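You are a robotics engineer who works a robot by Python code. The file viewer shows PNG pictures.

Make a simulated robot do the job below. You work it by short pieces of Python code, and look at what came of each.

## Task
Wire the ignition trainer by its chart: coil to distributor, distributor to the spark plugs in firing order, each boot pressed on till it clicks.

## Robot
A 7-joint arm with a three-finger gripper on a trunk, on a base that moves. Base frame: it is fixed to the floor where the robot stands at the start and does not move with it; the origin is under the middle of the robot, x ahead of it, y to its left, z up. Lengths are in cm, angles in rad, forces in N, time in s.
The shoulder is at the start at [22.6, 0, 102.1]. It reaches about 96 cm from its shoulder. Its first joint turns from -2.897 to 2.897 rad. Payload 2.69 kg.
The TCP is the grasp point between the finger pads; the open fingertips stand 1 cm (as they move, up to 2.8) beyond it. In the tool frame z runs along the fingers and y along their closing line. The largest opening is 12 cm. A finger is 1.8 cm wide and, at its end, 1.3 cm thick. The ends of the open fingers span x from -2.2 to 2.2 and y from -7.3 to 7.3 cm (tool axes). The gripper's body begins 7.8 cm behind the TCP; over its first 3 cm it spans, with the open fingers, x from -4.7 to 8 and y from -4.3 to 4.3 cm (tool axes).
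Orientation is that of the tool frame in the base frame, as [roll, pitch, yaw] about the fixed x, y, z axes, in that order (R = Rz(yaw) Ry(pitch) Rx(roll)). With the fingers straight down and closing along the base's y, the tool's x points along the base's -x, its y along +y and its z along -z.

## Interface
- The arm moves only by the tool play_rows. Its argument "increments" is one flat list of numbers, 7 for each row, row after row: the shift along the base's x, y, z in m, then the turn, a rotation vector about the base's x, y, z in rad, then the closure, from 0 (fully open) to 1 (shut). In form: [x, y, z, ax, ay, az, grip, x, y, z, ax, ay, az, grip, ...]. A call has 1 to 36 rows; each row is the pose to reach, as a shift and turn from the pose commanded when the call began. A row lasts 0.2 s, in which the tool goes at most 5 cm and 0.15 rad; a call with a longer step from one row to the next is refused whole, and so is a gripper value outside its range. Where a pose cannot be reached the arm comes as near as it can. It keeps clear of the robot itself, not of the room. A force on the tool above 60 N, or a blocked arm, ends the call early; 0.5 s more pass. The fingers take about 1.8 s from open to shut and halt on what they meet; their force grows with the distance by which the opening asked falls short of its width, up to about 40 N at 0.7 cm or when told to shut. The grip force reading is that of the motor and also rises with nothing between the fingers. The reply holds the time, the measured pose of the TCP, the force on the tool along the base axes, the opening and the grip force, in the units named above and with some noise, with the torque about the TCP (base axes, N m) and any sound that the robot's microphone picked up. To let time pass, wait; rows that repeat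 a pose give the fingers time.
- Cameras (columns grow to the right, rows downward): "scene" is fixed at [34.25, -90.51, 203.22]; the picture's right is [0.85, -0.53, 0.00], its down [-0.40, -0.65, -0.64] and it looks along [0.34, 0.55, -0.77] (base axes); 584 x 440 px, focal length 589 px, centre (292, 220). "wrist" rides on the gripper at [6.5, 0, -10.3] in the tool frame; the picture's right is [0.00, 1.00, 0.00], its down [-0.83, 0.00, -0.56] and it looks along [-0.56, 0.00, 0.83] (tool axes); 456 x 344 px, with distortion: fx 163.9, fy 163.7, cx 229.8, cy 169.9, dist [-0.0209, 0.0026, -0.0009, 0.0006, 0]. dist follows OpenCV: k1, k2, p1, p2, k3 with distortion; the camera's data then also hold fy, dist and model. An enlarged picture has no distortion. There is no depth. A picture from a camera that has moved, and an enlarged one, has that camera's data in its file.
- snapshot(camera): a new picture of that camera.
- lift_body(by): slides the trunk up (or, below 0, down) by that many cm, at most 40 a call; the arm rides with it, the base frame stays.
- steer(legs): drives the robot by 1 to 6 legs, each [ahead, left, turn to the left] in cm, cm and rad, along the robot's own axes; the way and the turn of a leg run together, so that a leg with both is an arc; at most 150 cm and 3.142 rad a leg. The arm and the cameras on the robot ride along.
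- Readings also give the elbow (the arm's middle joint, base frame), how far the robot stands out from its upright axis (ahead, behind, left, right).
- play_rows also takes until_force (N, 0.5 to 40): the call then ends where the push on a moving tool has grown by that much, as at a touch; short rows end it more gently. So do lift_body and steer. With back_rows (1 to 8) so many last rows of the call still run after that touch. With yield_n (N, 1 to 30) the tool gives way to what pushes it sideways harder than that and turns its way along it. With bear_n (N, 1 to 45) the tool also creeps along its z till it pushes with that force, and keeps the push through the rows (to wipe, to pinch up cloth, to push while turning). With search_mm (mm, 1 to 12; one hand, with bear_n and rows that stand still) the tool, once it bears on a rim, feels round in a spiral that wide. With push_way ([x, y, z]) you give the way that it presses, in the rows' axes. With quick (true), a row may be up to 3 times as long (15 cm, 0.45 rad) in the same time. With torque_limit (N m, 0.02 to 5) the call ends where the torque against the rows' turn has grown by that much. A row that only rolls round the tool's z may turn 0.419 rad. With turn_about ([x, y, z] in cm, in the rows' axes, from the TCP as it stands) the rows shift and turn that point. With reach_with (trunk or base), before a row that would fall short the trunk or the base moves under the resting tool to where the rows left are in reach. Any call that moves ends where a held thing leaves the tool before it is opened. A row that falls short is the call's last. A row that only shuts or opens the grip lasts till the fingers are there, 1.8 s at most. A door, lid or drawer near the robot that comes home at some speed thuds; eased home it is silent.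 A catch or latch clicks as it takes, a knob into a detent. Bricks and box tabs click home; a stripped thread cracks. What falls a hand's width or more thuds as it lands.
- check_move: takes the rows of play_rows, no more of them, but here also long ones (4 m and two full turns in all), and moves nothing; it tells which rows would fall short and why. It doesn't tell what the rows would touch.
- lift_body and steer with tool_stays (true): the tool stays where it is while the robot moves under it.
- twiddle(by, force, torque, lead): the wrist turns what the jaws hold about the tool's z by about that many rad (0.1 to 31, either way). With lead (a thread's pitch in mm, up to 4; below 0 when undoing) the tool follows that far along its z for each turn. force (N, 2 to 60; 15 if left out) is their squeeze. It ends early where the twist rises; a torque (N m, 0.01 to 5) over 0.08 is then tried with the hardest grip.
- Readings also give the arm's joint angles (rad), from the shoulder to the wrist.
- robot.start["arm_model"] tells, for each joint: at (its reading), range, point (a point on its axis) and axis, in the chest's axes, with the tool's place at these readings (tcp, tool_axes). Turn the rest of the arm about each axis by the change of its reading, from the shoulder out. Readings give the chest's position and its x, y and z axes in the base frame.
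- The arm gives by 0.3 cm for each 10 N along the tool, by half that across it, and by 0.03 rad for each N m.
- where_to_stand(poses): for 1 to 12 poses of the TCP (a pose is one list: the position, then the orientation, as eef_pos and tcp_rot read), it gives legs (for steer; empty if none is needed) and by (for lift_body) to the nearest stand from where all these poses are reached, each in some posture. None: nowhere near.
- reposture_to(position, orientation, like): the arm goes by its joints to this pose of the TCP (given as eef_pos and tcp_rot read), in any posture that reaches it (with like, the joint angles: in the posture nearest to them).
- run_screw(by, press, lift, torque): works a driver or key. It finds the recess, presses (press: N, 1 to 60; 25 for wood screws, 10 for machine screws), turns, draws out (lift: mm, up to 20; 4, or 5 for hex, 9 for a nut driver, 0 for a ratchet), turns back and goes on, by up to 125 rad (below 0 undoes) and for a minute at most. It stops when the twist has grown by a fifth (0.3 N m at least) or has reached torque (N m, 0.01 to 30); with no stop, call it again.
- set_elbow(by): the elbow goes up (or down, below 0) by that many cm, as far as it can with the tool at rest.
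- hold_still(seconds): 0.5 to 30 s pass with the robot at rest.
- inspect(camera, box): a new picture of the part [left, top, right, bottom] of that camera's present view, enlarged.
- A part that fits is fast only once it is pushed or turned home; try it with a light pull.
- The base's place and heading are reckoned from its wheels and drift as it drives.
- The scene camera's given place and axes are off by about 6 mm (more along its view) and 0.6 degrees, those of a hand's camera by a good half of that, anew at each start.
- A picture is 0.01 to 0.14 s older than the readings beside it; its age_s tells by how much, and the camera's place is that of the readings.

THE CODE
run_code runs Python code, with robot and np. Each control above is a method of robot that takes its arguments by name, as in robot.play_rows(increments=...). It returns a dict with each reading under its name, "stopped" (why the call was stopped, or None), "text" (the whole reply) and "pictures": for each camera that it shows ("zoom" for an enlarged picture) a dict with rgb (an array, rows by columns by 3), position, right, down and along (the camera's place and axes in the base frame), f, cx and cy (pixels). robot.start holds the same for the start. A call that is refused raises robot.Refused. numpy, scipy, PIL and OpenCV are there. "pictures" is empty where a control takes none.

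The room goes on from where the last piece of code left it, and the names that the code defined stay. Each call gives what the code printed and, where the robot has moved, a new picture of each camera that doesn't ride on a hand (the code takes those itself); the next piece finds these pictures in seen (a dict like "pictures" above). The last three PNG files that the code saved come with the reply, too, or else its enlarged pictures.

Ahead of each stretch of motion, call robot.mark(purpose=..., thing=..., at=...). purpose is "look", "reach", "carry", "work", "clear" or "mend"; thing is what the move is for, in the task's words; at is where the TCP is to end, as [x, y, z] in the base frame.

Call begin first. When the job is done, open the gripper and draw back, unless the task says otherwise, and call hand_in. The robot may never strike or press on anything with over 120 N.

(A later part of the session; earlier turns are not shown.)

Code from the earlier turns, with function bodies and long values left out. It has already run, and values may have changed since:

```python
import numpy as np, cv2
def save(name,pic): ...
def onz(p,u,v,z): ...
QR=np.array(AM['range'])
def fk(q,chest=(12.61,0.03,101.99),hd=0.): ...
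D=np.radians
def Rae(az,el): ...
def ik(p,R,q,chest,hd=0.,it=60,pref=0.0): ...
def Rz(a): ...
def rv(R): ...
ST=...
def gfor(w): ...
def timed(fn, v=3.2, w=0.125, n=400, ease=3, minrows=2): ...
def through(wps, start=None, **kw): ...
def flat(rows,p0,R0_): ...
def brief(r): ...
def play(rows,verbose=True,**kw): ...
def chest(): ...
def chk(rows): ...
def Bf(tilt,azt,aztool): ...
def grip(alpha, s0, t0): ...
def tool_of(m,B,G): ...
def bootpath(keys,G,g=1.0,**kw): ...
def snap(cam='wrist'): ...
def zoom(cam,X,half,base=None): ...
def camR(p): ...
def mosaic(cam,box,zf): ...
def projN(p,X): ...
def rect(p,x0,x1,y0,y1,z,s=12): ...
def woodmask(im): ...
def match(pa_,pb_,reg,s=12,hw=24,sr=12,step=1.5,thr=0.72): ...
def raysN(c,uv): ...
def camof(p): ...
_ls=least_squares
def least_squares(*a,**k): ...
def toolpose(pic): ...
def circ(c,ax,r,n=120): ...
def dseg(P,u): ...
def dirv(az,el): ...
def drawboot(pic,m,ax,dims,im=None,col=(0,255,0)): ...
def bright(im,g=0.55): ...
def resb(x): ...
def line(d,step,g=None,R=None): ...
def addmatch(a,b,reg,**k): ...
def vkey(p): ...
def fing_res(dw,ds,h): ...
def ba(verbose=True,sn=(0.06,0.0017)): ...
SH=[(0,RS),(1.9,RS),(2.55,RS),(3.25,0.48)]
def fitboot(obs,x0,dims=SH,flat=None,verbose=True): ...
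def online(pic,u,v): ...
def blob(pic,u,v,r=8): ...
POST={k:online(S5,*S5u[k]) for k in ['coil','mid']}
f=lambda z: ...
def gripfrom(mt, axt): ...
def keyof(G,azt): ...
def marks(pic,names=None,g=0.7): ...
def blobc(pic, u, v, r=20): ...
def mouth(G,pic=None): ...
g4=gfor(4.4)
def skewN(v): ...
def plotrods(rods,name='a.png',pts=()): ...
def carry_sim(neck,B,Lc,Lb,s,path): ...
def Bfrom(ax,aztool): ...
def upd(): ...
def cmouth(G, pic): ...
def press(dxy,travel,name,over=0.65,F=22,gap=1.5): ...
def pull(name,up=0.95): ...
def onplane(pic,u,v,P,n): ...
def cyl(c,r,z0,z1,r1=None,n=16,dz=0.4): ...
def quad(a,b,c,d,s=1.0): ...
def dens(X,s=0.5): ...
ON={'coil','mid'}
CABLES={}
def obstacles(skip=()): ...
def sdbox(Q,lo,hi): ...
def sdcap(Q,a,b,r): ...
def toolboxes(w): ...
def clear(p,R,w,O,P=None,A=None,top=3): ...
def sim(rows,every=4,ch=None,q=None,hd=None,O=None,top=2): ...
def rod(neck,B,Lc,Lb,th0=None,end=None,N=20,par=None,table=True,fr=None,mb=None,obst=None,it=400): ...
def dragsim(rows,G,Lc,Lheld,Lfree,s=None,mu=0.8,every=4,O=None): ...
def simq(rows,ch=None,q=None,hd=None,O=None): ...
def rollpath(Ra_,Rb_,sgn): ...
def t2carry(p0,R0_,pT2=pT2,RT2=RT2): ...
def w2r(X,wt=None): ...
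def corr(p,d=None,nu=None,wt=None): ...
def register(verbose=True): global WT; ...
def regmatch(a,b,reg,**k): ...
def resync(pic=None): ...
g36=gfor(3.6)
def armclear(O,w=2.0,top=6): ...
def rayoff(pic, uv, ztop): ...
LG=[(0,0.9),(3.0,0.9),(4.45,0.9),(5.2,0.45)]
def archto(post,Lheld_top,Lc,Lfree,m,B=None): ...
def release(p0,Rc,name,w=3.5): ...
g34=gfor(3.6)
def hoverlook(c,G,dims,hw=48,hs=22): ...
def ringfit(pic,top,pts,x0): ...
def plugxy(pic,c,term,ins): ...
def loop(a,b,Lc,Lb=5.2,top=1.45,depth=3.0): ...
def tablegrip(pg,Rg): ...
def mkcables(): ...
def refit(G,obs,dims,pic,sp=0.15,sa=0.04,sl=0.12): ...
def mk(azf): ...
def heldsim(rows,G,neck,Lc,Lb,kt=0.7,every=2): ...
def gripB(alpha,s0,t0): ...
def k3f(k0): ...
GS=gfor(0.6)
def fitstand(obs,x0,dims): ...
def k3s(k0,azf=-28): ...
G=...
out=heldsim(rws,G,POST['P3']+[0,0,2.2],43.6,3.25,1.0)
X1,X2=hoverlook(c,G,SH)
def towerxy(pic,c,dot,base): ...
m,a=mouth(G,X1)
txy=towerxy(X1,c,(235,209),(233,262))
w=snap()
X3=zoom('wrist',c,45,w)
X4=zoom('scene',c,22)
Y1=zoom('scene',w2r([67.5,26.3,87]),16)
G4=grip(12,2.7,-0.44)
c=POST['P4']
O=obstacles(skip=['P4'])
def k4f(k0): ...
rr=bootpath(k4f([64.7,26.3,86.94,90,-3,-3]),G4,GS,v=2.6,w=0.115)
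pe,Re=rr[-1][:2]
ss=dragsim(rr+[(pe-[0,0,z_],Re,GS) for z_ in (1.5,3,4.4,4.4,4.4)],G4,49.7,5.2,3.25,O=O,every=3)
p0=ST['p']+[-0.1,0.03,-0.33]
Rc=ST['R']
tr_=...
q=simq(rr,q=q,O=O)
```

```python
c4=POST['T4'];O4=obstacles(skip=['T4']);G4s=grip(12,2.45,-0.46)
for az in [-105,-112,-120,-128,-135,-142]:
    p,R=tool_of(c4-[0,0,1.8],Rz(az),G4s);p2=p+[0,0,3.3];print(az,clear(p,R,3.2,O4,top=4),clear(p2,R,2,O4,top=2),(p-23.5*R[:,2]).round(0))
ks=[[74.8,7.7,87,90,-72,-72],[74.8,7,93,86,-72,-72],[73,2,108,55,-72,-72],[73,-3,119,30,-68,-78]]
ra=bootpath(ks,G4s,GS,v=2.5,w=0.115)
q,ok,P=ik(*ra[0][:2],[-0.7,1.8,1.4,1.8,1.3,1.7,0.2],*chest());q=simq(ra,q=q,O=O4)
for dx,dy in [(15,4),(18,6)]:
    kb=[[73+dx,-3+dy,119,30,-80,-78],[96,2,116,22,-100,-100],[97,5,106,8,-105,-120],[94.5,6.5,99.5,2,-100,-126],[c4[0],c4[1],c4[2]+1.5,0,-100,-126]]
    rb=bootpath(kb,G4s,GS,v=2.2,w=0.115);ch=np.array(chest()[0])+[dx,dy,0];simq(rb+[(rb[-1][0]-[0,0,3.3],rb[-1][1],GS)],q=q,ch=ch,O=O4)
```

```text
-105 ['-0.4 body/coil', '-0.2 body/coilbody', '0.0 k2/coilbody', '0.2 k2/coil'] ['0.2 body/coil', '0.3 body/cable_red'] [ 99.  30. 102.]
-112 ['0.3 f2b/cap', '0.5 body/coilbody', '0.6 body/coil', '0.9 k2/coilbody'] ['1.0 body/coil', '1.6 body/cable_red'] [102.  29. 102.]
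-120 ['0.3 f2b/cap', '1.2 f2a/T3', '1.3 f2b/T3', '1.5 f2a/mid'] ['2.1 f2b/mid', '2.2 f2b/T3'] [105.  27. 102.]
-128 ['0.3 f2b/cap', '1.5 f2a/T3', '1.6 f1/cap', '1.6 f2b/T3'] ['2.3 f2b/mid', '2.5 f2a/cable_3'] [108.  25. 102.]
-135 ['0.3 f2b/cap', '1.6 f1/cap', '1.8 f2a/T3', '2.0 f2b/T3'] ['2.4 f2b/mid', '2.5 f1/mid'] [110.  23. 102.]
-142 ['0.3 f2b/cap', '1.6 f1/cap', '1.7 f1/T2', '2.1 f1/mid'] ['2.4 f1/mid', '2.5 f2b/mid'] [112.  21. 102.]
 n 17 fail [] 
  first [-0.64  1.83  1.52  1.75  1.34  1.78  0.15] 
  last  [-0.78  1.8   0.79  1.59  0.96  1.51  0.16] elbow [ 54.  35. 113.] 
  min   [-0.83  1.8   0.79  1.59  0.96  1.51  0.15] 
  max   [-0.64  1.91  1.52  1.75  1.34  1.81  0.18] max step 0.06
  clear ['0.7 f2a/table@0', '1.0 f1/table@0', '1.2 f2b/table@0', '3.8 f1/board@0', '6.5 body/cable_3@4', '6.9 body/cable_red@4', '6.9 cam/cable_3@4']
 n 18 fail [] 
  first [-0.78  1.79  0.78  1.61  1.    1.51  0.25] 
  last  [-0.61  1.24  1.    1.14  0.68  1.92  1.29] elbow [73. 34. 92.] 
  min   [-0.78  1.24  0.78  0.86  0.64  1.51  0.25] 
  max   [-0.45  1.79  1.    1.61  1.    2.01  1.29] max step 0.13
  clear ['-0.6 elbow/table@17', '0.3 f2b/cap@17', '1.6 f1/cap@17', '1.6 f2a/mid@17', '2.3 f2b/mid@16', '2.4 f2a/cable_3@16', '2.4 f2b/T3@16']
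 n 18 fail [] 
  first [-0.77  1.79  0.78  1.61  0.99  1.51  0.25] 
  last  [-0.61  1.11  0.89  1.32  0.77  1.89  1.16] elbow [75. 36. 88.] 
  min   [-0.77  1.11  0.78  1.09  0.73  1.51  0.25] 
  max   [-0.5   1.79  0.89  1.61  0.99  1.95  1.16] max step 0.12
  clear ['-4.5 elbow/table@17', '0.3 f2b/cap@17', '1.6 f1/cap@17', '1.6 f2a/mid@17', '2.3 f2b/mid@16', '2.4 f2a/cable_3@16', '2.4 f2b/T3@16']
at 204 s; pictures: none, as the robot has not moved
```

```python
def swivel(p,R,q,ch,hd=0.004,n=60,step=0.04):
    out=[]
    for sg in (1,-1):
        qq=q.copy()
        for i in range(n):
            _,_,P,A=fk(qq,ch,hd);pp=fk(qq,ch,hd)[0];J=np.vstack([np.cross(A,pp-P).T/30,A.T]);nv=np.linalg.svd(J)[2][-1]
            if i==0: ref=nv*np.sign(nv[2])*sg
            nv=nv*np.sign(nv@ref);ref=nv;q2=qq+step*nv
            if (q2<QR[:,0]).any() or (q2>QR[:,1]).any(): break
            qq,ok,P=ik(p,R,q2,ch,hd)
            if not ok: break
            out.append((P[3][2],qq.copy(),P[3]))
    return sorted(out,key=lambda x:x[0])
for sh in [(43,17),(43,25),(46,25),(45,32)]:
    for az in (-120,-126):
        ch=(sh[0]-10,sh[1],102);p,R=tool_of(c4-[0,0,1.8],Rz(az),G4s)
        q,ok,P=ik(p,R,[-0.6,1.5,1.4,1.1,0.3,1.8,1.3],ch,0.004);S=swivel(p,R,q,ch)
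        if not S: print(sh,az,'none');continue
        k=min(S,key=lambda x:abs(x[0]-105));print(sh,az,'elbow z %.0f..%.0f'%(S[0][0],S[-1][0]),'at 105:',k[1],k[2].round(0))
```

```text
(43, 17) -120 elbow z 86..118 at 105: [-0.78  1.67  1.71  1.24  0.08  1.62  1.68] [ 71.  40. 105.]
(43, 17) -126 elbow z 89..116 at 105: [-0.69  1.67  1.72  1.13  0.08  1.76  1.71] [ 73.  37. 105.]
(43, 25) -120 elbow z 84..119 at 105: [-0.67  1.67  1.7   1.29  0.07  1.48  1.65] [ 73.  45. 105.]
(43, 25) -126 elbow z 87..117 at 105: [-0.59  1.67  1.72  1.16  0.06  1.62  1.68] [ 75.  42. 105.]
(46, 25) -120 elbow z 81..120 at 105: [-0.75  1.66  1.67  1.44  0.1   1.41  1.62] [ 75.  47. 105.]
(46, 25) -126 elbow z 84..119 at 105: [-0.67  1.66  1.68  1.33  0.09  1.54  1.65] [ 76.  45. 105.]
(45, 32) -120 elbow z 82..120 at 105: [-0.61  1.66  1.67  1.38  0.09  1.32  1.6 ] [ 76.  50. 105.]
(45, 32) -126 elbow z 84..118 at 105: [-0.52  1.66  1.69  1.26  0.08  1.46  1.63] [ 78.  47. 105.]
at 204 s; pictures: none, as the robot has not moved
```

```python
xb=fitboot([(Y1,'m',[(229,259),(268,352),(230,285),(247,330),(251,295)]),(Y1,'seam',[(397,198),(420,240),(431,291)]),(Y1,'sh',[(477,168),(514,262)])],[*w2r([65.3,26.3,86.9]),-3,0],dims=LG,flat=86.94)
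pg,Rg=tool_of([*xb[:2],86.94],Bf(90,xb[3],xb[3]),G4);print(pg)
tr_=through([(p0-Rc[:,2]*4.5+[0,0,0.3],Rc,g4),([74,18,100],Rae(-12,55),g4),(pg+[0,0,3.0],Rg,g36)],start=(p0,Rc,gfor(3.4)),v=2.6,w=0.135)
q=simq(tr_,O=obstacles())
r=release(p0,Rc,'short boot on the tower for plug 3',3.3)
robot.mark(purpose='reach',thing='lead for plug 4, long boot',at=[round(float(v),1) for v in pg])
r=play(tr_,verbose=False);print(brief(r))
w=snap();print(toolpose(w)[0],ST['p']);ax=dirv(*xb[3:5]);Y2=zoom('wrist',xb[:3]+2.6*ax,38,w);save('a.png',np.hstack([drawboot(Y2,xb[:3],ax,LG,bright(Y2['rgb'])),bright(Y2['rgb'])]))
z=zoom('scene',[90,-8,102],70);save('b.png',z)
```

```text
boot [63.79 25.93 86.94 -2.26 -0.11] max res 0.09
[67.06 25.8  89.19]
 n 17 fail [] 
  first [-1.19  1.31  1.32  2.22 -0.91 -0.84  2.52] 
  last  [-1.27  1.8   1.4   1.91 -1.97 -1.82  2.49] elbow [ 42.  45. 111.] 
  min   [-1.38  1.31  1.12  1.91 -1.97 -1.82  2.41] 
  max   [-1.19  1.8   1.4   2.36 -0.91 -0.84  2.53] max step 0.11
  clear ['0.5 f1/T3@0', '0.8 f2b/cap@0', '1.1 f2b/T3@0', '1.2 f1/cable_3@0', '3.0 f2a/table@16', '3.1 f2a/cable_3@2', '3.3 f1/table@16']
{'stopped': None, 'clock': 208.5, 'eef_pos': [66.97, 25.99, 92.18], 'tcp_rot': [3.137, 0.21, -0.045], 'ft_force': [0.3, 0.2, 0.1], 'moment': [0.0, 0.03, 0.0], 'width': 3.71, 'finger_force': 0.0, 'joint angles': [-1.274, 1.822, 1.415, 1.909, -1.986, -1.798, 2.513], 'elbow': [41.26, 45.2, 111.99]}
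[66.94 25.99 92.17] [67.06 25.8  92.19]
at 208 s; pictures: scene, a.png, b.png
```

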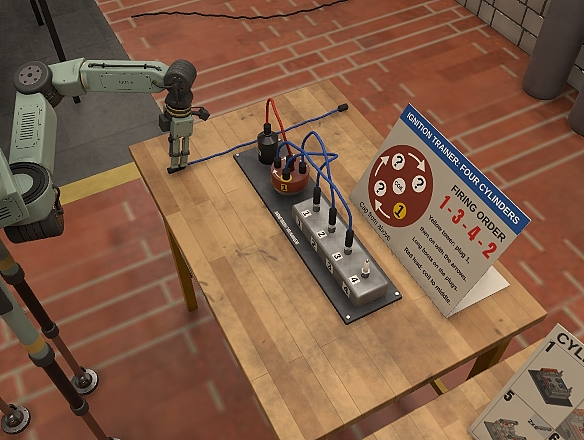

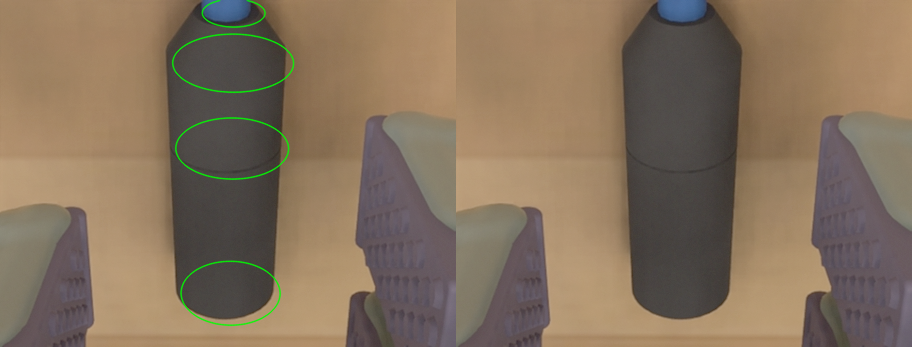

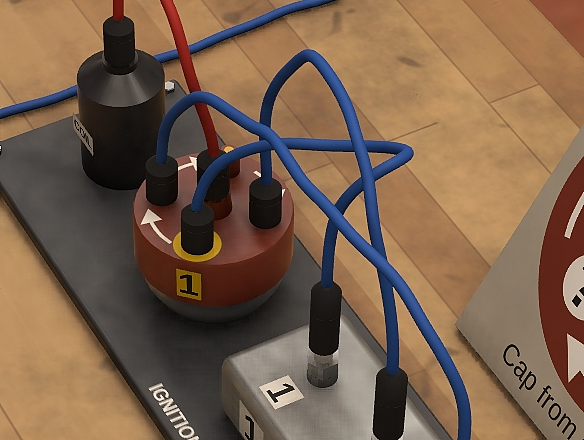

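```python
ST['p']=ST['p']+[-0.1,0.19,0];pg=pg+[0.15,0.11,0.02];G=G4;r=tablegrip(pg,Rg)
w=snap();print(toolpose(w)[0]);Y3=zoom('wrist',[230,150],44,w);m,a=mouth(G,w);save('a.png',np.hstack([drawboot(Y3,m,a,LG,bright(Y3['rgb'])),bright(Y3['rgb'],0.45)]))
def k4f(k0): return [k0,[k0[0]-0.3,k0[1],92.5,87,k0[4],k0[5]+2],[63,28,110,55,0,3],[62,27,124,34,25,6],[68,8,125,30,75,2],[77,-15,123,28,100,-3],[85,-29.5,114,15,110,-6],[c[0]-0.25,c[1]-0.15,c[2]+1.5,0,110,-6]]
rr=bootpath(k4f(keyof(G,-2)),G,GS,v=2.6,w=0.115);pe,Re=rr[-1][:2];simq(rr,O=O)
ss=dragsim(rr+[(pe-[0,0,z_],Re,GS) for z_ in (1.5,3,4.4,4.4)],G,49.7,5.2,3.25,O=O,every=6)
chk(rr)
```

```text
{'stopped': None, 'clock': 211.5, 'eef_pos': [67.21, 25.88, 89.32], 'tcp_rot': [3.137, 0.21, -0.045], 'ft_force': [-0.8, -0.3, 0.5], 'moment': [0.0, 0.0, -0.01], 'width': 1.68, 'finger_force': 37.3, 'joint angles': [-1.269, 1.777, 1.457, 1.927, -1.93, -1.77, 2.503], 'elbow': [41.61, 45.51, 110.42]}
[67.08 25.83 89.38]
 n 49 fail [] 
  first [-1.27  1.79  1.45  1.93 -1.94 -1.78  2.5 ] 
  last  [ 0.13  1.91  1.78  1.58 -0.54 -1.49  1.38] elbow [ 62.   5. 114.] 
  min   [-1.68  1.79  0.45  1.58 -2.01 -1.82  1.12] 
  max   [ 0.13  2.16  1.78  2.29 -0.54 -1.18  2.5 ] max step 0.15
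  clear ['0.7 f2a/table@0', '1.0 f1/table@0', '1.3 f2b/table@0', '4.8 k2/table@0', '4.9 f1/P3@48', '5.1 f1/cable_3@48', '5.5 k1/P3@48']
0 neck [69. 26. 88.] free mouth [121.9  23.7  86.8] tilt 93 az 178 2.5 board hand 3.3 f2a
6 neck [ 68.  27. 103.] free mouth [117.1  23.9  86.7] tilt 92 az 176 3.5 board hand 3.3 f2a
12 neck [ 66.  28. 119.] free mouth [104.4  25.4  86.7] tilt 57 az 172 5.5 board hand 3.2 f2a
18 neck [ 65.  24. 129.] free mouth [76.4 34.8 86.8] tilt 2 az -134 13.5 board hand 3.5 f2a
24 neck [ 69.   9. 130.] free mouth [72.3 23.5 86.9] tilt 1 az -103 10.1 board hand 3.6 f2a
30 neck [ 74.  -5. 129.] free mouth [72.3 15.5 87.4] tilt 14 az -86 9.8 board hand 3.5 f2a
36 neck [ 79. -19. 126.] free mouth [72.9 11.3 89.5] tilt 36 az -79 9.2 board hand 3.5 f2a
42 neck [ 85. -30. 117.] free mouth [74.6  4.7 86.7] tilt 49 az -73 6.1 cable_3 hand 3.4 f2a
48 neck [ 88. -33. 105.] free mouth [74.5  4.7 86.6] tilt 76 az -86 5.9 cable_3 hand 3.2 f2a
52 neck [ 88. -33. 100.] free mouth [74.5  4.9 86.6] tilt 89 az -95 5.9 cable_3 hand 3.2 f2a
every row is in reach
at 212 s; pictures: scene, a.png
```

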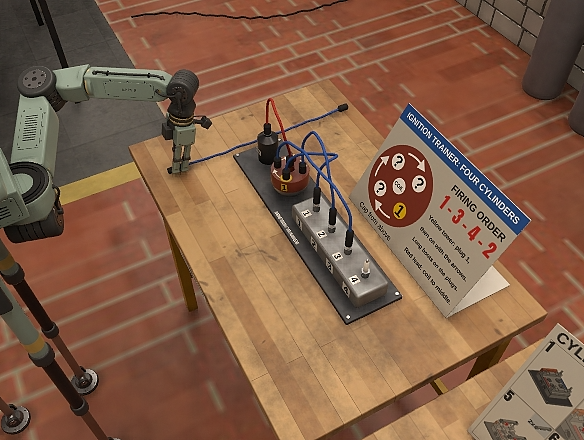

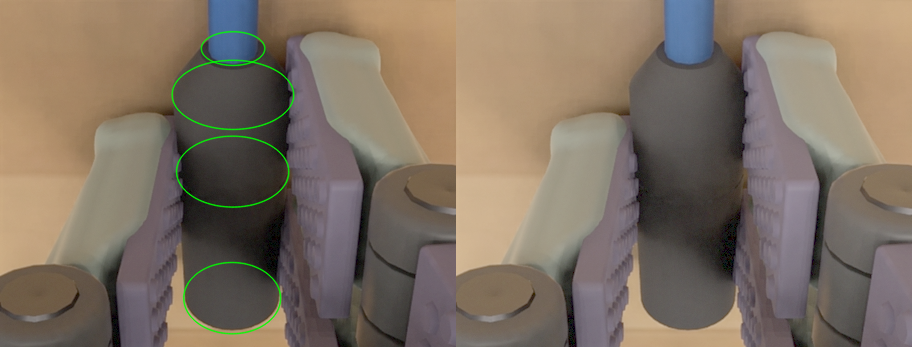

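```python
G=grip(12,2.7,-0.34)
rr=bootpath(k4f(keyof(G,-2)),G,GS,v=2.6,w=0.115)
robot.mark(purpose='carry',thing='lead for plug 4, long boot to plug 4',at=[round(float(v),1) for v in rr[-1][0]])
r=play(rr,verbose=False);print(brief(r));armclear(O)
X1,X2=hoverlook(c,G,LG,hs=16);save('c.png',cv2.resize(bright(X1['rgb'])[150:340,160:320],None,fx=4,fy=4,interpolation=cv2.INTER_CUBIC))
```

```text
{'stopped': None, 'clock': 222.1, 'eef_pos': [85.43, -33.32, 102.82], 'tcp_rot': [-3.129, -1.362, -0.116], 'ft_force': [-1.0, -0.1, 0.0], 'moment': [-0.01, -0.02, -0.03], 'width': 1.68, 'finger_force': 37.5, 'joint angles': [0.12, 1.778, 1.642, 1.573, -0.415, -1.555, 1.504], 'elbow': [62.74, 5.62, 109.8]}
fk [ 85.28 -33.41 103.04] ['5.2 f1/P3', '5.4 f1/cable_3', '5.8 k1/cable_3', '5.9 k1/P3', '8.1 f2b/P3', '8.6 f2b/cable_3']
mouth [ 87.8  -33.51  99.62] [0. 0. 1.] post [ 88.02 -33.24  98.07]
P4 [232.99 197.28]
P4 [345.98 362.03]
at 223 s; pictures: scene, a.png, b.png, c.png
```

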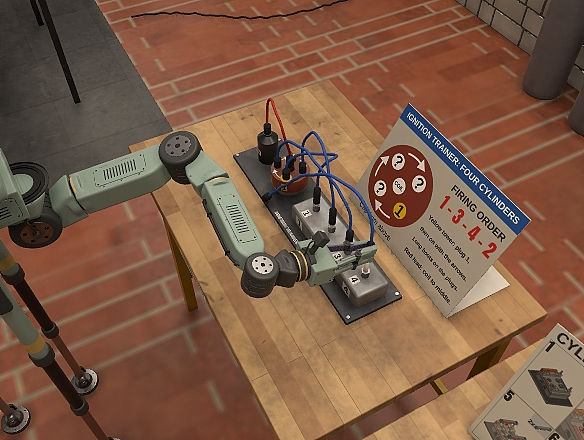

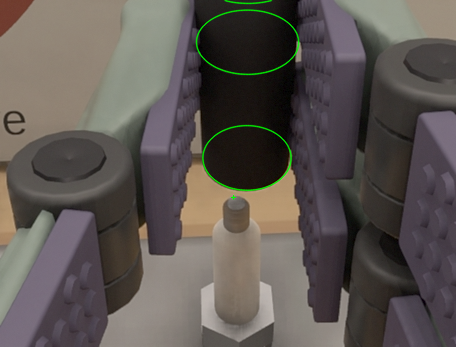

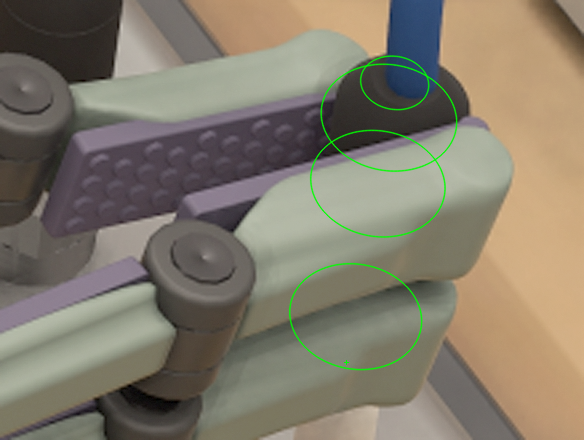

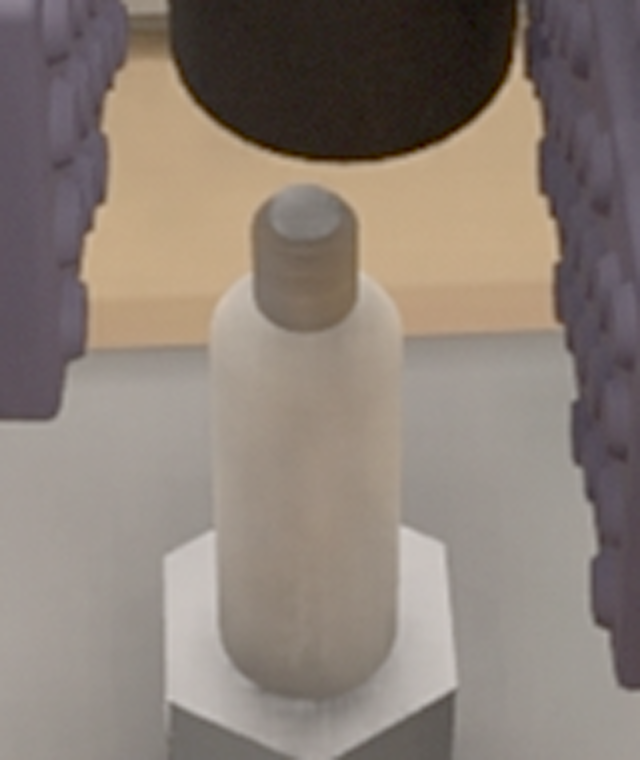

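```python
pxy=plugxy(X1,c,(305/4+160-0.4,332/4+150-0.4),(310/4+160-0.4,698/4+150-0.4));m,a=mouth(G,X1);tip=rayoff(X1,(305/4+160-0.4,212/4+150-0.4),c[2]-0.03);print('wrist offset',pxy-m[:2],tip-m)
d=(pxy+tip[:2])/2-m[:2]+[-0.08,0];print(d)
r=press(d,m[2]-95.05,'long boot onto plug 4',over=0.6,gap=1.7)
w=snap();print(mouth(G,w))
X3=zoom('wrist',c-[0,0,1],50,w);save('a.png',bright(X3['rgb'],0.6));Z8=zoom('scene',[290,195],50);save('b.png',bright(Z8['rgb'],0.8))
```

```text
plug by rings [array([ 87.85, -33.28]), array([ 87.85, -33.3 ])]
wrist offset [0.06 0.2 ] [ 0.09  0.2  -1.58]
[-0.01  0.2 ]
clock: 227.8
eef_pos: [85.41, -33.09, 98.34]
tcp_rot: [3.131, -1.376, -0.096]
ft_force: [1.0, -1.2, 12.0]
moment: [-0.1, -0.29, 0.0]
width: 1.68
finger_force: 37.7
joint angles: [0.119, 1.716, 1.709, 1.595, -0.337, -1.555, 1.429]
elbow: [63.31, 5.29, 107.69]
joints allow a turn about the tool's z of: [1.92, -5.585]
trunk travel left (down, up): [-60.1, 1.2]
robot x, y, heading: [5.6, 12.86, 0.004]
stands out: [82.7, 30.6, 30.6, 49.4]
chest position: [18.06, 12.65, 102.72]
chest axes: [[1.0, 0.0057, 0.0009], [-0.0057, 1.0, -0.0004], [-0.0009, 0.0004, 1.0]]
heard: snap
off [-0.02 -0.14  0.67] ang 0.015
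(array([ 87.75, -33.26,  95.25]), array([-0.02,  0.01,  1.  ]))
at 228 s; pictures: scene, a.png, b.png
```

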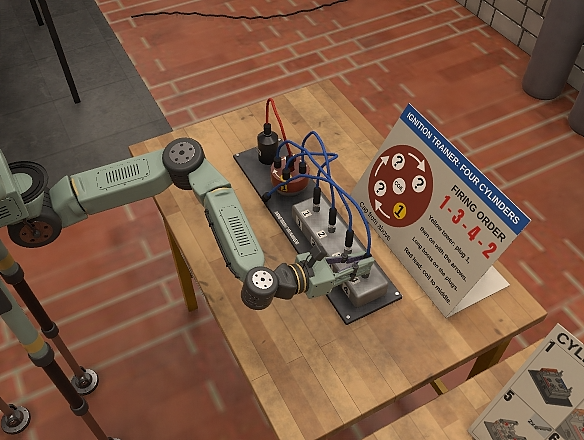

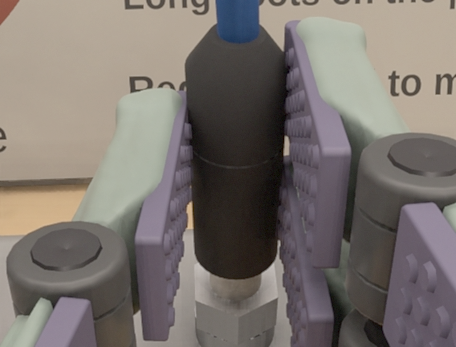

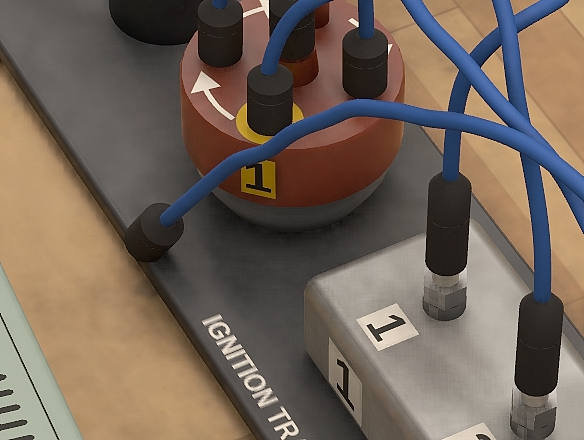

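```python
r=pull('long boot on plug 4',1.0);print(mouth(G));ON.add('P4')
w=snap();save('a.png',mosaic('wrist',[0,0,260,260],3.0));Z7=zoom('scene',[266,197],12);save('b.png',bright(Z7['rgb'],0.5));Z8=zoom('scene',[315,200],80);save('c.png',Z8)
```

```text
clock: 228.8
eef_pos: [85.37, -33.1, 98.54]
tcp_rot: [-3.13, -1.356, -0.115]
ft_force: [-1.7, -2.2, -6.8]
mean force: [-1.62, -2.0, -5.87]
 []
off [-0.06 -0.15 -0.13]
(array([ 87.68, -33.35,  95.26]), array([0.01, 0.  , 1.  ]))
at 229 s; pictures: scene, a.png, b.png, c.png
```

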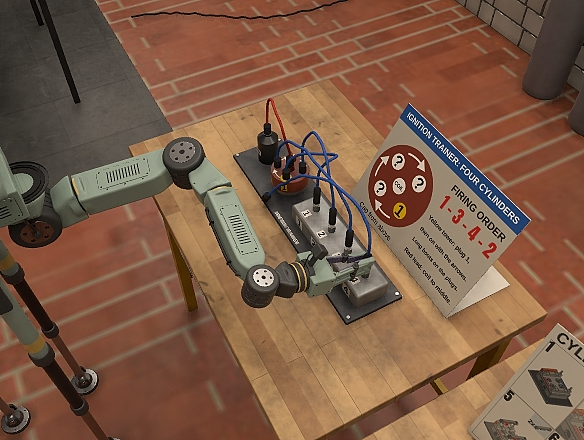

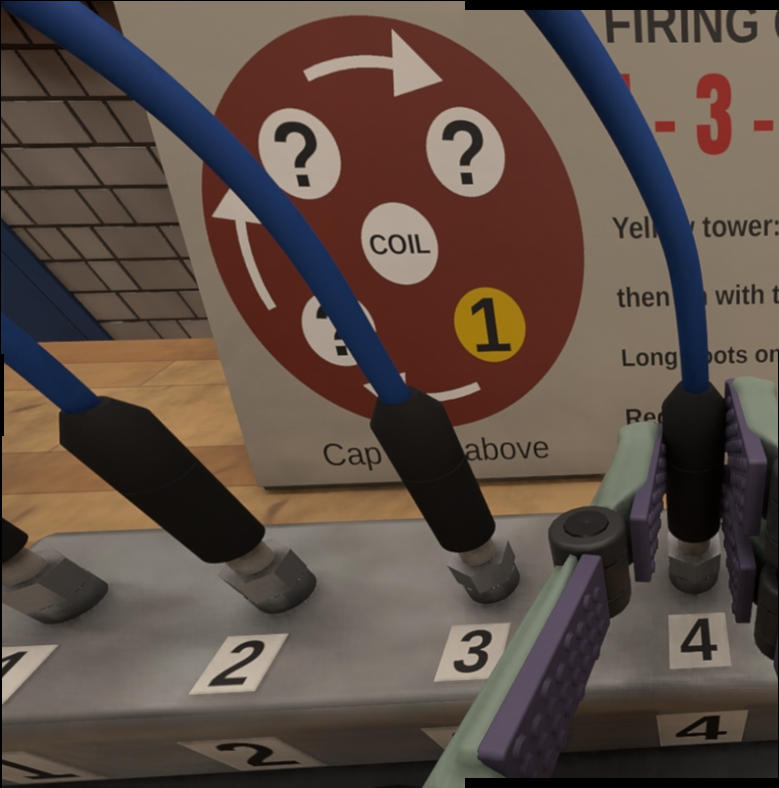

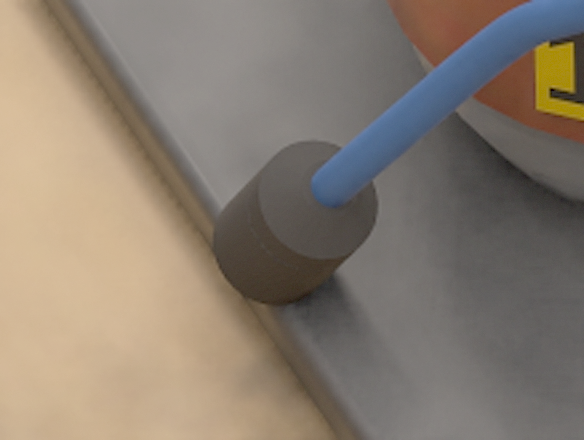

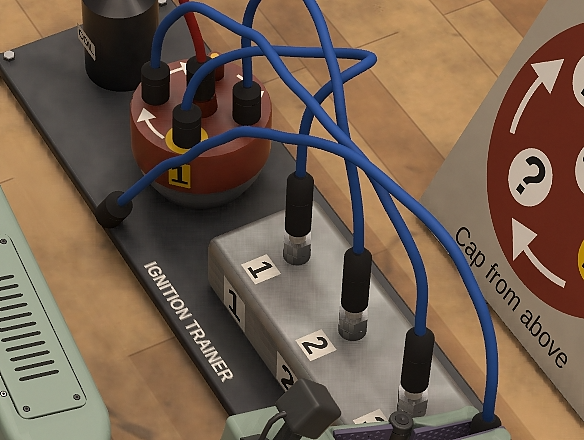

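```python
oZ7=[(Z7,'m',[(213,247),(275,305),(235,288),(310,294)]),(Z7,'seam',[(243,200),(262,246),(290,268)]),(Z7,'sh',[(378,207),(330,259),(259,195),(315,141),(280,243),(275,155),(365,238)]),(Z7,'cab',[(311,187),(330,208),(349,201)])]
def fitstand2(obs,x0,dims,zs,wz=0.7):
    C=dict(m=dims[0],seam=dims[1],sh=dims[2],n=dims[3],cab=(dims[3][0],0.355))
    def f(x):
        m=x[:3];ax=dirv(x[3],x[4]);out=[]
        for pic,k,pts in obs:
            c_=corr(pic);uv,z=projN(c_,circ(m+C[k][0]*ax,ax,C[k][1]));out+=[dseg(uv,np.array(u))*z.mean()/c_['f'] for u in pts]
        return np.r_[out,(x[2]-zs-dims[0][1]*np.cos(D(x[4])))*wz]
    s=_ls(f,x0);print('boot',s.x,'max res %.2f'%np.abs(s.fun).max());return s.x
xb=fitstand2(oZ7,[*onz(corr(Z7),272,248,87.8),-60,55],SH,87.2);ax=dirv(*xb[3:5]);print(ax);save('a.png',drawboot(Z7,xb[:3],ax,SH,bright(Z7['rgb'])))
X=archto(POST['P4'],2.2,49.7,3.25,xb[:3])['X'];im=Z8['rgb'].copy();cv2.polylines(im,[projN(corr(Z8),X)[0].astype(np.int32)],False,(0,255,0),1);cv2.polylines(im,[projN(corr(Z8),CABLES['3'])[0].astype(np.int32)],False,(255,255,0),1);save('b.png',im)
CABLES['4']=X[:-1];O=obstacles(skip=['4'])
for al in (15,22,30):
    for az in (0,-15,-30,-45):
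        Gx=grip(al,2.45,-0.7);pq,Rq=tool_of(xb[:3],Bfrom(ax,az),Gx);print(al,az,Rq[:,2],clear(pq,Rq,3.4,O,top=3))
```

```text
boot [ 81.52   2.66  87.71 -78.4   59.54] max res 0.07
[ 0.1  -0.5   0.86]
15 0 [ 0.93  0.15 -0.32] ['-0.1 f2b/board', '0.5 f2b/table', '1.4 k2/table']
15 -15 [ 0.89 -0.06 -0.44] ['0.4 f2b/board', '0.6 f2b/table', '1.2 f1/cap']
15 -30 [ 0.79 -0.27 -0.55] ['0.5 f1/cap', '0.8 f2b/table', '0.9 f2b/board']
15 -45 [ 0.63 -0.45 -0.63] ['0.1 f1/cap', '1.1 f2b/table', '1.4 f2b/board']
22 0 [ 0.88  0.21 -0.42] ['0.1 f2b/board', '0.6 f2b/table', '1.4 f2a/board']
22 -15 [ 0.85  0.   -0.53] ['0.6 f2b/board', '0.7 f2b/table', '1.1 f1/cap']
22 -30 [ 0.75 -0.19 -0.63] ['0.5 f1/cap', '1.0 f2b/table', '1.1 f2b/board']
22 -45 [ 0.6  -0.36 -0.72] ['0.1 f1/cap', '1.3 f2b/table', '1.5 f2b/board']
30 0 [ 0.81  0.27 -0.52] ['0.3 f2b/board', '0.7 f2b/table', '1.4 f2a/board']
30 -15 [ 0.77  0.08 -0.63] ['0.8 f2b/board', '0.9 f2b/table', '1.0 f1/cap']
30 -30 [ 0.68 -0.11 -0.72] ['0.4 f1/cap', '1.2 f2b/table', '1.3 f2b/board']
30 -45 [ 0.54 -0.27 -0.8 ] ['0.1 f1/cap', '1.5 f2b/table', '1.7 k1/cap']
at 229 s; pictures: a.png, b.png
```

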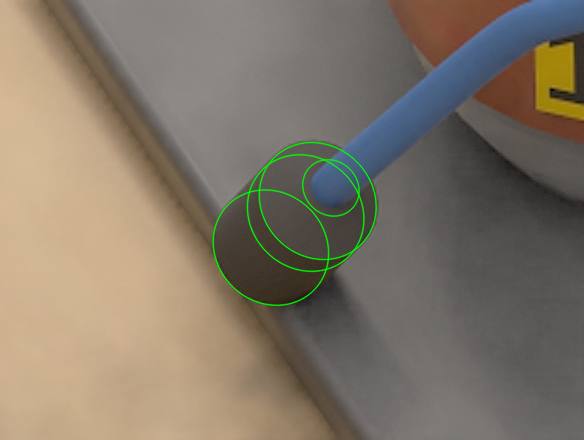

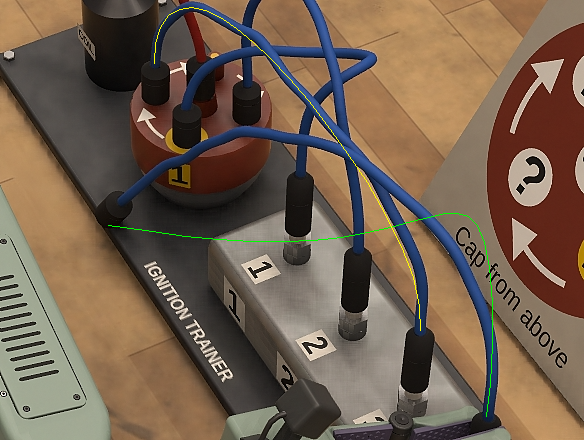

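```python
Gs=grip(22,2.45,-0.7);pg,Rg=tool_of(xb[:3],Bfrom(ax,-20),Gs);print(pg,Rg[:,2],clear(pg,Rg,3.4,O,top=4))
O4=obstacles(skip=['T4','4'])
for az in [-118,-124,-130,-136]:
    p,R=tool_of(c4-[0,0,1.8],Rz(az),Gs);print(az,clear(p,R,3.2,O4,top=4),clear(p+[0,0,3.3],R,2,O4,top=2),(p-23.5*R[:,2]).round(0))
CABLES['4']=rod(POST['P4']+[0,0,2.2],Rz(100),49.7,3.25,np.tile([0,0.13,0],(21,1)).astype(float),end=(xb[:3],Bfrom(ax,280)),it=3000)['X'][:-1];O=obstacles()
im=Z8['rgb'].copy();cv2.polylines(im,[projN(corr(Z8),CABLES['4'])[0].astype(np.int32)],False,(0,255,0),1);save('b.png',im)
p0=ST['p']+[-0.06,-0.1,-0.3];Rc=ST['R'];ch,hd=chest()
ret=through([(p0-Rc[:,2]*4.5+[0,0,0.8],Rc,g4),([75,-31,104],Rae(-15,20),g4)],start=(p0,Rc,gfor(3.4)),v=2.4);qa=simq(ret,O=O)
ppre=pg-Rg[:,2]*7+[0,0,1.5]
qb,ok,P=ik(ppre,Rg,[-0.8,1.9,1.5,2.3,2.0,1.2,-0.9],ch,hd);S=swivel(ppre,Rg,qb,ch,hd);qb=min(S,key=lambda x:abs(x[0]-116))[1];print(ok,qb)
for u in np.linspace(0,1,11):
    q=qa+(qb-qa)*u;p,R,P,A=fk(q,ch,hd);print('%.1f'%u,p.round(0),'wr',P[5].round(0),'el',P[3].round(0),clear(p,R,4.4,O,P,A,2))
```

```text
[80.16  1.43 91.2 ] [ 0.82 -0.07 -0.57] ['0.8 f2b/board', '0.8 f2b/table', '0.8 f1/cap', '1.5 f2a/board']
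-118 ['0.4 f2b/cap', '0.9 f2a/mid', '1.0 f2a/T3', '1.1 f2b/T3'] ['1.7 f2a/cable_3', '1.8 f2a/cable_red'] [103.  26. 107.]
-124 ['0.4 f2b/cap', '1.1 f2a/T3', '1.1 f2a/mid', '1.2 f2a/cable_3'] ['1.8 f2a/cable_3', '1.9 f2a/cable_red'] [105.  25. 107.]
-130 ['0.4 f2b/cap', '1.3 f2a/T3', '1.3 f2a/mid', '1.4 f2a/cable_3'] ['2.0 f2a/cable_3', '2.1 f2a/cable_red'] [107.  24. 107.]
-136 ['0.4 f2b/cap', '1.5 f2a/mid', '1.6 f2a/T3', '1.6 f2a/cable_3'] ['2.1 f2a/cable_3', '2.2 f2a/cable_red'] [109.  22. 107.]
 n 8 fail [] 
  first [ 0.11  1.72  1.7   1.61 -0.36 -1.57  1.44] 
  last  [-0.01  1.79  1.48  1.94 -0.59 -1.67  1.54] elbow [ 63.  10. 111.] 
  min   [-0.01  1.72  1.48  1.61 -0.59 -1.71  1.43] 
  max   [ 0.11  1.79  1.7   1.94 -0.36 -1.57  1.54] max step 0.07
  clear ['0.8 f1/P4@0', '1.0 f2a/P4@0', '1.1 f2b/P4@0', '1.5 f2a/cable_4@0', '6.9 f1/cable_4@4', '9.4 f1/cable_3@6', '9.6 f1/P3@6']
True [-0.98  1.92  1.41  2.5   2.22  1.35 -1.09]
0.0 [ 75. -31. 104.] wr [ 54. -25. 112.] el [ 63.  10. 111.] ['9.4 f1/cable_4', '9.7 f1/cable_3']
0.1 [ 75. -34. 111.] wr [ 55. -22. 112.] el [ 63.  13. 111.] ['8.2 f1/cable_4', '10.7 k1/cable_4']
0.2 [ 72. -36. 117.] wr [ 56. -19. 112.] el [ 63.  16. 112.] ['14.0 f1/cable_4', '14.3 k1/cable_4']
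0.3 [ 67. -36. 120.] wr [ 57. -16. 112.] el [ 62.  20. 112.] ['19.4 elbow/table', '19.8 k1/cable_4']
0.4 [ 60. -35. 118.] wr [ 58. -13. 112.] el [ 61.  23. 113.] ['19.8 elbow/table', '19.9 wrist/table']
0.5 [ 56. -33. 113.] wr [ 58. -10. 112.] el [ 60.  26. 113.] ['19.7 wrist/table', '20.3 elbow/table']
0.6 [ 55. -30. 106.] wr [ 58.  -7. 112.] el [ 58.  29. 114.] ['17.2 side/table', '17.8 f2b/table']
0.7 [ 57. -24.  99.] wr [ 57.  -4. 111.] el [ 57.  32. 114.] ['9.8 f2b/table', '10.2 f1/table']
0.8 [ 63. -17.  94.] wr [ 57.  -2. 111.] el [ 54.  34. 115.] ['4.4 f2b/table', '5.5 f1/table']
0.9 [69. -8. 93.] wr [ 56.   1. 111.] el [ 52.  37. 115.] ['2.9 f2b/table', '4.6 f2a/table']
1.0 [74.  2. 97.] wr [ 55.   3. 110.] el [ 50.  39. 116.] ['5.3 f2a/cable_4', '6.1 f2b/table']
at 229 s; pictures: b.png
```

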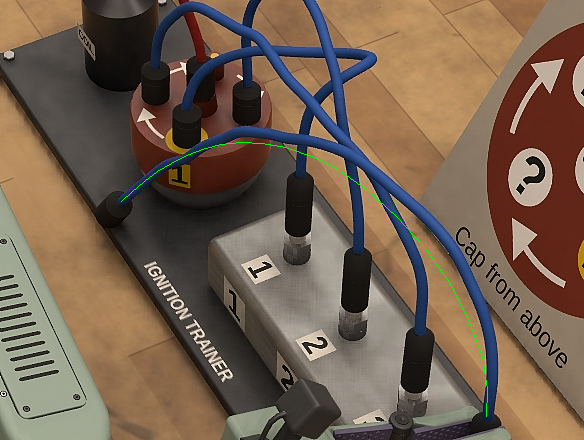

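```python
tr_=through([(p0-Rc[:,2]*4.5+[0,0,0.8],Rc,g4),([73,-24,102],Rae(-10,22),g4),([72,-8,99.5],Rae(-8,32),g4),(pg-Rg[:,2]*5.5+[0,0,0.5],Rg,g4)],start=(p0,Rc,gfor(3.4)),v=2.8);qa=simq(tr_,O=O)
qg=simq(through([(pg,Rg,g34)],start=tr_[-1]),q=qa)
k0=[*xb[:3],90-xb[4],xb[3],-20]
def k4a(k0,tb): return [k0,[k0[0]-0.8,k0[1]-0.3,92,k0[3]*0.8,k0[4],k0[5]],[78.5,1,101,tb*0.6,-180,-38],[77.5,1,108,tb,-225,-58],[77,0,115,8,-290,-82],[77,0,117,10,-420,-92]]
def posepath(W,G,**kw):
    return through([(*tool_of(m,B,G),GS) for m,B in W[1:]],start=(*tool_of(*W[0],G),GS),**kw)
for tb in (8,14,20,26):
    W=[(xb[:3],Bfrom(ax,-20)),([80.6,2.3,92],Bf(22,-80,-21)),([78.5,1,101],Bf(tb*0.6,150,-38)),([77.5,1,108],Bf(tb,122,-58)),([77,0,114],Bf(tb*0.4,100,-80)),([77,0,117],Bf(8,-85,-95))]
    ra=posepath(W,Gs,v=2.2,w=0.11);print('tb',tb);q=simq(ra,q=qg)
```

```text
n 20 fail [] 
  first [ 0.11  1.72  1.69  1.62 -0.36 -1.57  1.44] 
  last  [-0.93  1.72  1.43  2.48 -0.81 -1.47  2.16] elbow [ 52.  39. 109.] 
  min   [-0.93  1.66  1.28  1.62 -0.85 -1.81  1.43] 
  max   [ 0.11  1.77  1.69  2.49 -0.36 -1.47  2.16] max step 0.13
  clear ['0.8 f1/P4@0', '1.1 f2a/P4@0', '1.2 f2b/P4@0', '1.6 f2a/cable_4@0', '4.2 f2b/table@19', '4.5 f1/cable_4@19', '4.7 f2b/cable_4@19']
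 n 5 fail [] 
  first [-0.93  1.72  1.44  2.47 -0.8  -1.46  2.16] 
  last  [-0.89  1.67  1.55  2.35 -0.69 -1.38  2.18] elbow [ 53.  38. 106.] 
  min   [-0.93  1.67  1.44  2.35 -0.8  -1.46  2.16] 
  max   [-0.89  1.72  1.55  2.47 -0.69 -1.38  2.18] max step 0.04
tb 8
 n 20 fail [10, 11, 12, 13, 14, 15, 16, 17, 18, 19] 
  first [-0.9   1.67  1.54  2.36 -0.7  -1.38  2.18] 
  last  [ 2.45 -1.15 -2.57  2.07 -1.82 -1.42  3.  ] elbow [56. 33. 91.] 
  min   [-1.32 -1.15 -2.57  2.07 -1.82 -1.42  2.17] 
  max   [ 2.45  1.67  1.54  2.45 -0.7  -0.59  3.  ] max step 3.50
tb 14
 n 21 fail [] 
  first [-0.9   1.67  1.54  2.36 -0.7  -1.38  2.18] 
  last  [-0.99  2.16  1.44  1.39  0.04  1.34  1.15] elbow [ 47.  36. 123.] 
  min   [-1.49  1.44  1.27  1.39 -1.56 -1.38  1.15] 
  max   [-0.9   2.16  1.54  2.47  0.04  1.34  2.9 ] max step 0.78
tb 20
 n 22 fail [] 
  first [-0.9   1.67  1.54  2.36 -0.7  -1.38  2.18] 
  last  [-0.99  2.16  1.44  1.39  0.04  1.34  1.15] elbow [ 47.  36. 123.] 
  min   [-1.47  1.4   1.31  1.39 -1.48 -1.38  1.15] 
  max   [-0.9   2.16  1.59  2.49  0.04  1.34  2.63] max step 0.68
tb 26
 n 23 fail [] 
  first [-0.9   1.67  1.54  2.36 -0.7  -1.38  2.18] 
  last  [-0.99  2.16  1.44  1.39  0.04  1.34  1.15] elbow [ 47.  36. 123.] 
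  min   [-1.45  1.36  1.35  1.39 -1.14 -1.38  1.15] 
  max   [-0.9   2.16  1.59  2.5   0.04  1.34  2.51] max step 0.34
at 229 s; pictures: none, as the robot has not moved
```

```python
S=swivel(pg,Rg,qg,ch,hd);print(S[0][0],S[-1][0])
for ez_ in (116,121):
  qh=min(S,key=lambda x:abs(x[0]-ez_))[1];print('== elbow',ez_,qh)
  for tb in (0,8,15):
    W=[(xb[:3],Bfrom(ax,-20)),([80.6,2.3,92],Bf(22,-80,-21)),([78.5,1,100],Bf(tb*0.6,150,-38)),([77.5,1,106],Bf(tb,122,-58)),([77,0,112],Bf(tb*0.4,100,-80)),([77,0,116],Bf(6,-85,-95))]
    ra=posepath(W,Gs,v=2.2,w=0.11);q=qh.copy();T=[]
    for p,R,g in ra: q,ok,P=ik(p,R,q,ch,hd,pref=0.005);T.append(np.r_[q[4:],P[3][2],ok])
    T=np.array(T);print('tb',tb,'ok',T[:,4].all(),'J7 max %.2f'%T[:,2].max(),'J5 range',T[:,0].min().round(2),T[:,0].max().round(2),'step %.2f'%np.abs(np.diff(T[:,:3],axis=0)).max(),'end',T[-1,:4])
```

```text
78.56546695962086 121.5866769573558
== elbow 116 [-0.88  1.96  1.68  2.35 -0.75 -1.19  1.96]
tb 0 ok False J7 max 3.00 J5 range -2.05 -0.75 step 1.22 end [-1.81 -1.42  3.   90.71]
tb 8 ok True J7 max 2.34 J5 range -1.19 -0.01 step 0.38 end [ -0.01   1.31   1.21 122.97]
tb 15 ok True J7 max 2.20 J5 range -0.97 -0.01 step 0.27 end [ -0.01   1.31   1.21 122.97]
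== elbow 121 [-0.85  2.12  1.75  2.35 -0.76 -1.08  1.83]
tb 0 ok True J7 max 2.19 J5 range -1.2 0.7 step 1.88 end [  0.47   1.39   0.87 113.38]
tb 8 ok True J7 max 2.05 J5 range -0.92 -0.01 step 0.29 end [ -0.01   1.31   1.21 122.97]
tb 15 ok True J7 max 1.96 J5 range -0.78 -0.01 step 0.21 end [ -0.01   1.31   1.21 122.97]
at 229 s; pictures: none, as the robot has not moved
```

```python
r=release(p0,Rc,'long boot on plug 4',3.4)
robot.mark(purpose='reach',thing='lead for plug 4, short boot',at=[round(float(v),1) for v in pg])
r=play(tr_,verbose=False);print(brief(r))
w=snap();print(toolpose(w)[0],ST['p']);V1=zoom('wrist',xb[:3]+1.6*ax,28,w);V2=zoom('scene',xb[:3]+1.6*ax,12)
save('a.png',np.hstack([drawboot(V1,xb[:3],ax,SH,bright(V1['rgb'])),bright(V1['rgb'],0.45)]));save('b.png',np.hstack([drawboot(V2,xb[:3],ax,SH,bright(V2['rgb'])),bright(V2['rgb'],0.5)]));save('c.png',mosaic('wrist',[60,0,456,268],2.2))
```

```text
{'stopped': None, 'clock': 234.1, 'eef_pos': [75.76, 1.81, 95.08], 'tcp_rot': [-2.493, -0.771, -0.912], 'ft_force': [0.4, 0.7, 0.1], 'moment': [0.0, 0.03, 0.01], 'width': 4.45, 'finger_force': 0.1, 'joint angles': [-0.939, 1.773, 1.435, 2.47, -0.834, -1.428, 2.135], 'elbow': [51.6, 39.49, 110.09]}
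[75.63  1.88 94.82] [75.65  1.79 94.83]
at 234 s; pictures: scene, a.png, b.png, c.png
```

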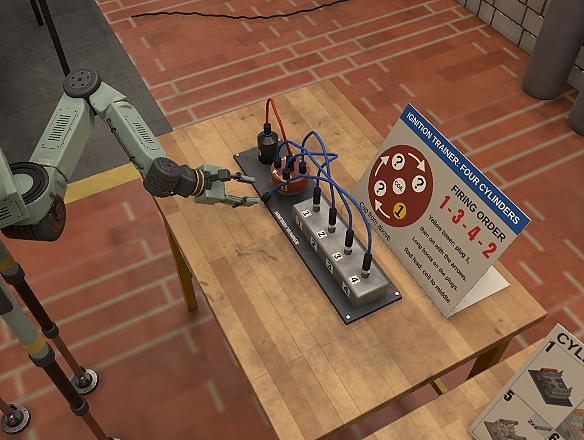

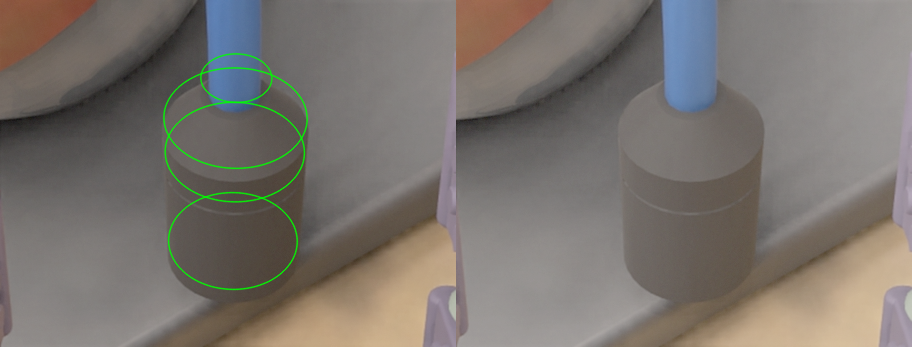

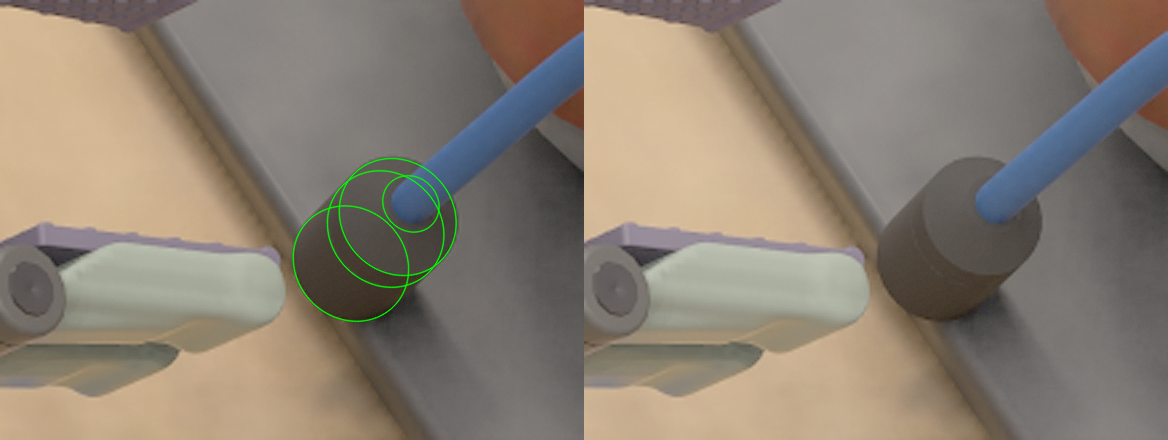

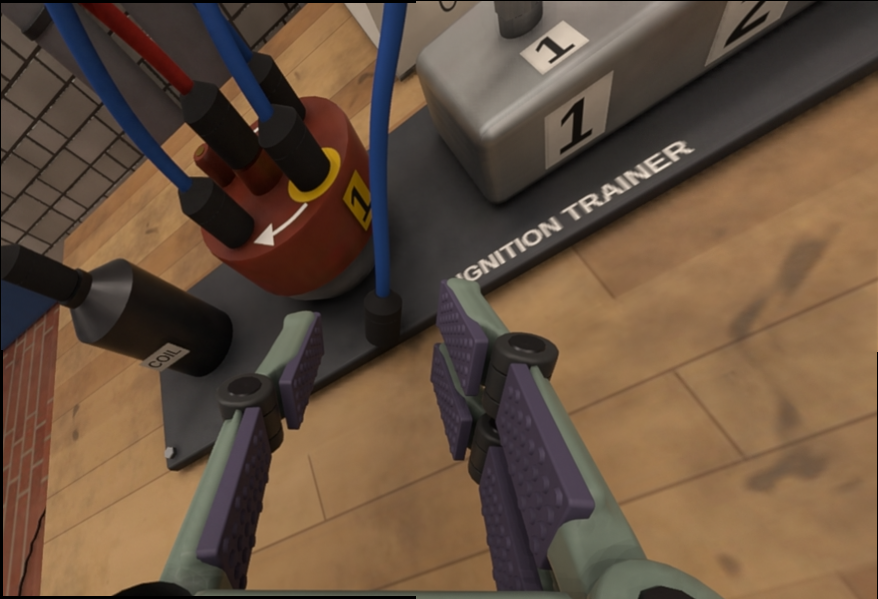

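```python
oV=[(V1,'m',[(168,256),(300,256),(234,302),(190,290),(278,290)]),(V1,'seam',[(166,176),(235,214),(200,207),(270,207)]),(V1,'sh',[(162,132),(308,132),(235,182),(190,171),(281,170),(200,88),(270,88)]),(V1,'cab',[(208,93),(261,93),(235,111)])]
xb=fitboot(oV[:3]+oZ7[:3],xb);ax=dirv(*xb[3:5]);print(ax);save('b.png',drawboot(V1,xb[:3],ax,SH,bright(V1['rgb'])))
xw=fitstand2(oV,xb,SH,87.05,0.3)
G=Gs;pg,Rg=tool_of(xb[:3]*0.4+xw[:3]*0.6,Bfrom(ax,-20),G);print(pg,clear(pg,Rg,3.4,obstacles(skip=['4']),top=4))
robot.mark(purpose='reach',thing='lead for plug 4, short boot (elbow up for the carry over the loops)',at=[round(float(v),1) for v in pg])
r=robot.set_elbow(by=11);ST['last']=r;print(brief(r));w=snap();print(toolpose(w)[0])
```

```text
boot [ 81.54   2.81  87.44 -77.03  60.03] max res 0.09
[ 0.11 -0.49  0.87]
boot [ 81.35   2.75  87.62 -76.59  59.77] max res 0.03
[80.11  1.58 91.07] ['0.7 f2b/table', '0.8 f2b/board', '0.8 f1/cap', '1.3 f2a/board']
{'stopped': None, 'clock': 235.4, 'eef_pos': [75.73, 1.79, 95.08], 'tcp_rot': [-2.49, -0.774, -0.91], 'ft_force': [0.4, 0.5, -0.8], 'moment': [0.0, 0.04, 0.0], 'width': 4.45, 'finger_force': 0.0, 'joint angles': [-0.965, 2.072, 1.531, 2.47, -0.888, -1.203, 1.93], 'elbow': [49.04, 36.65, 119.92]}
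[75.6   1.85 94.83]
at 235 s; pictures: scene, b.png
```

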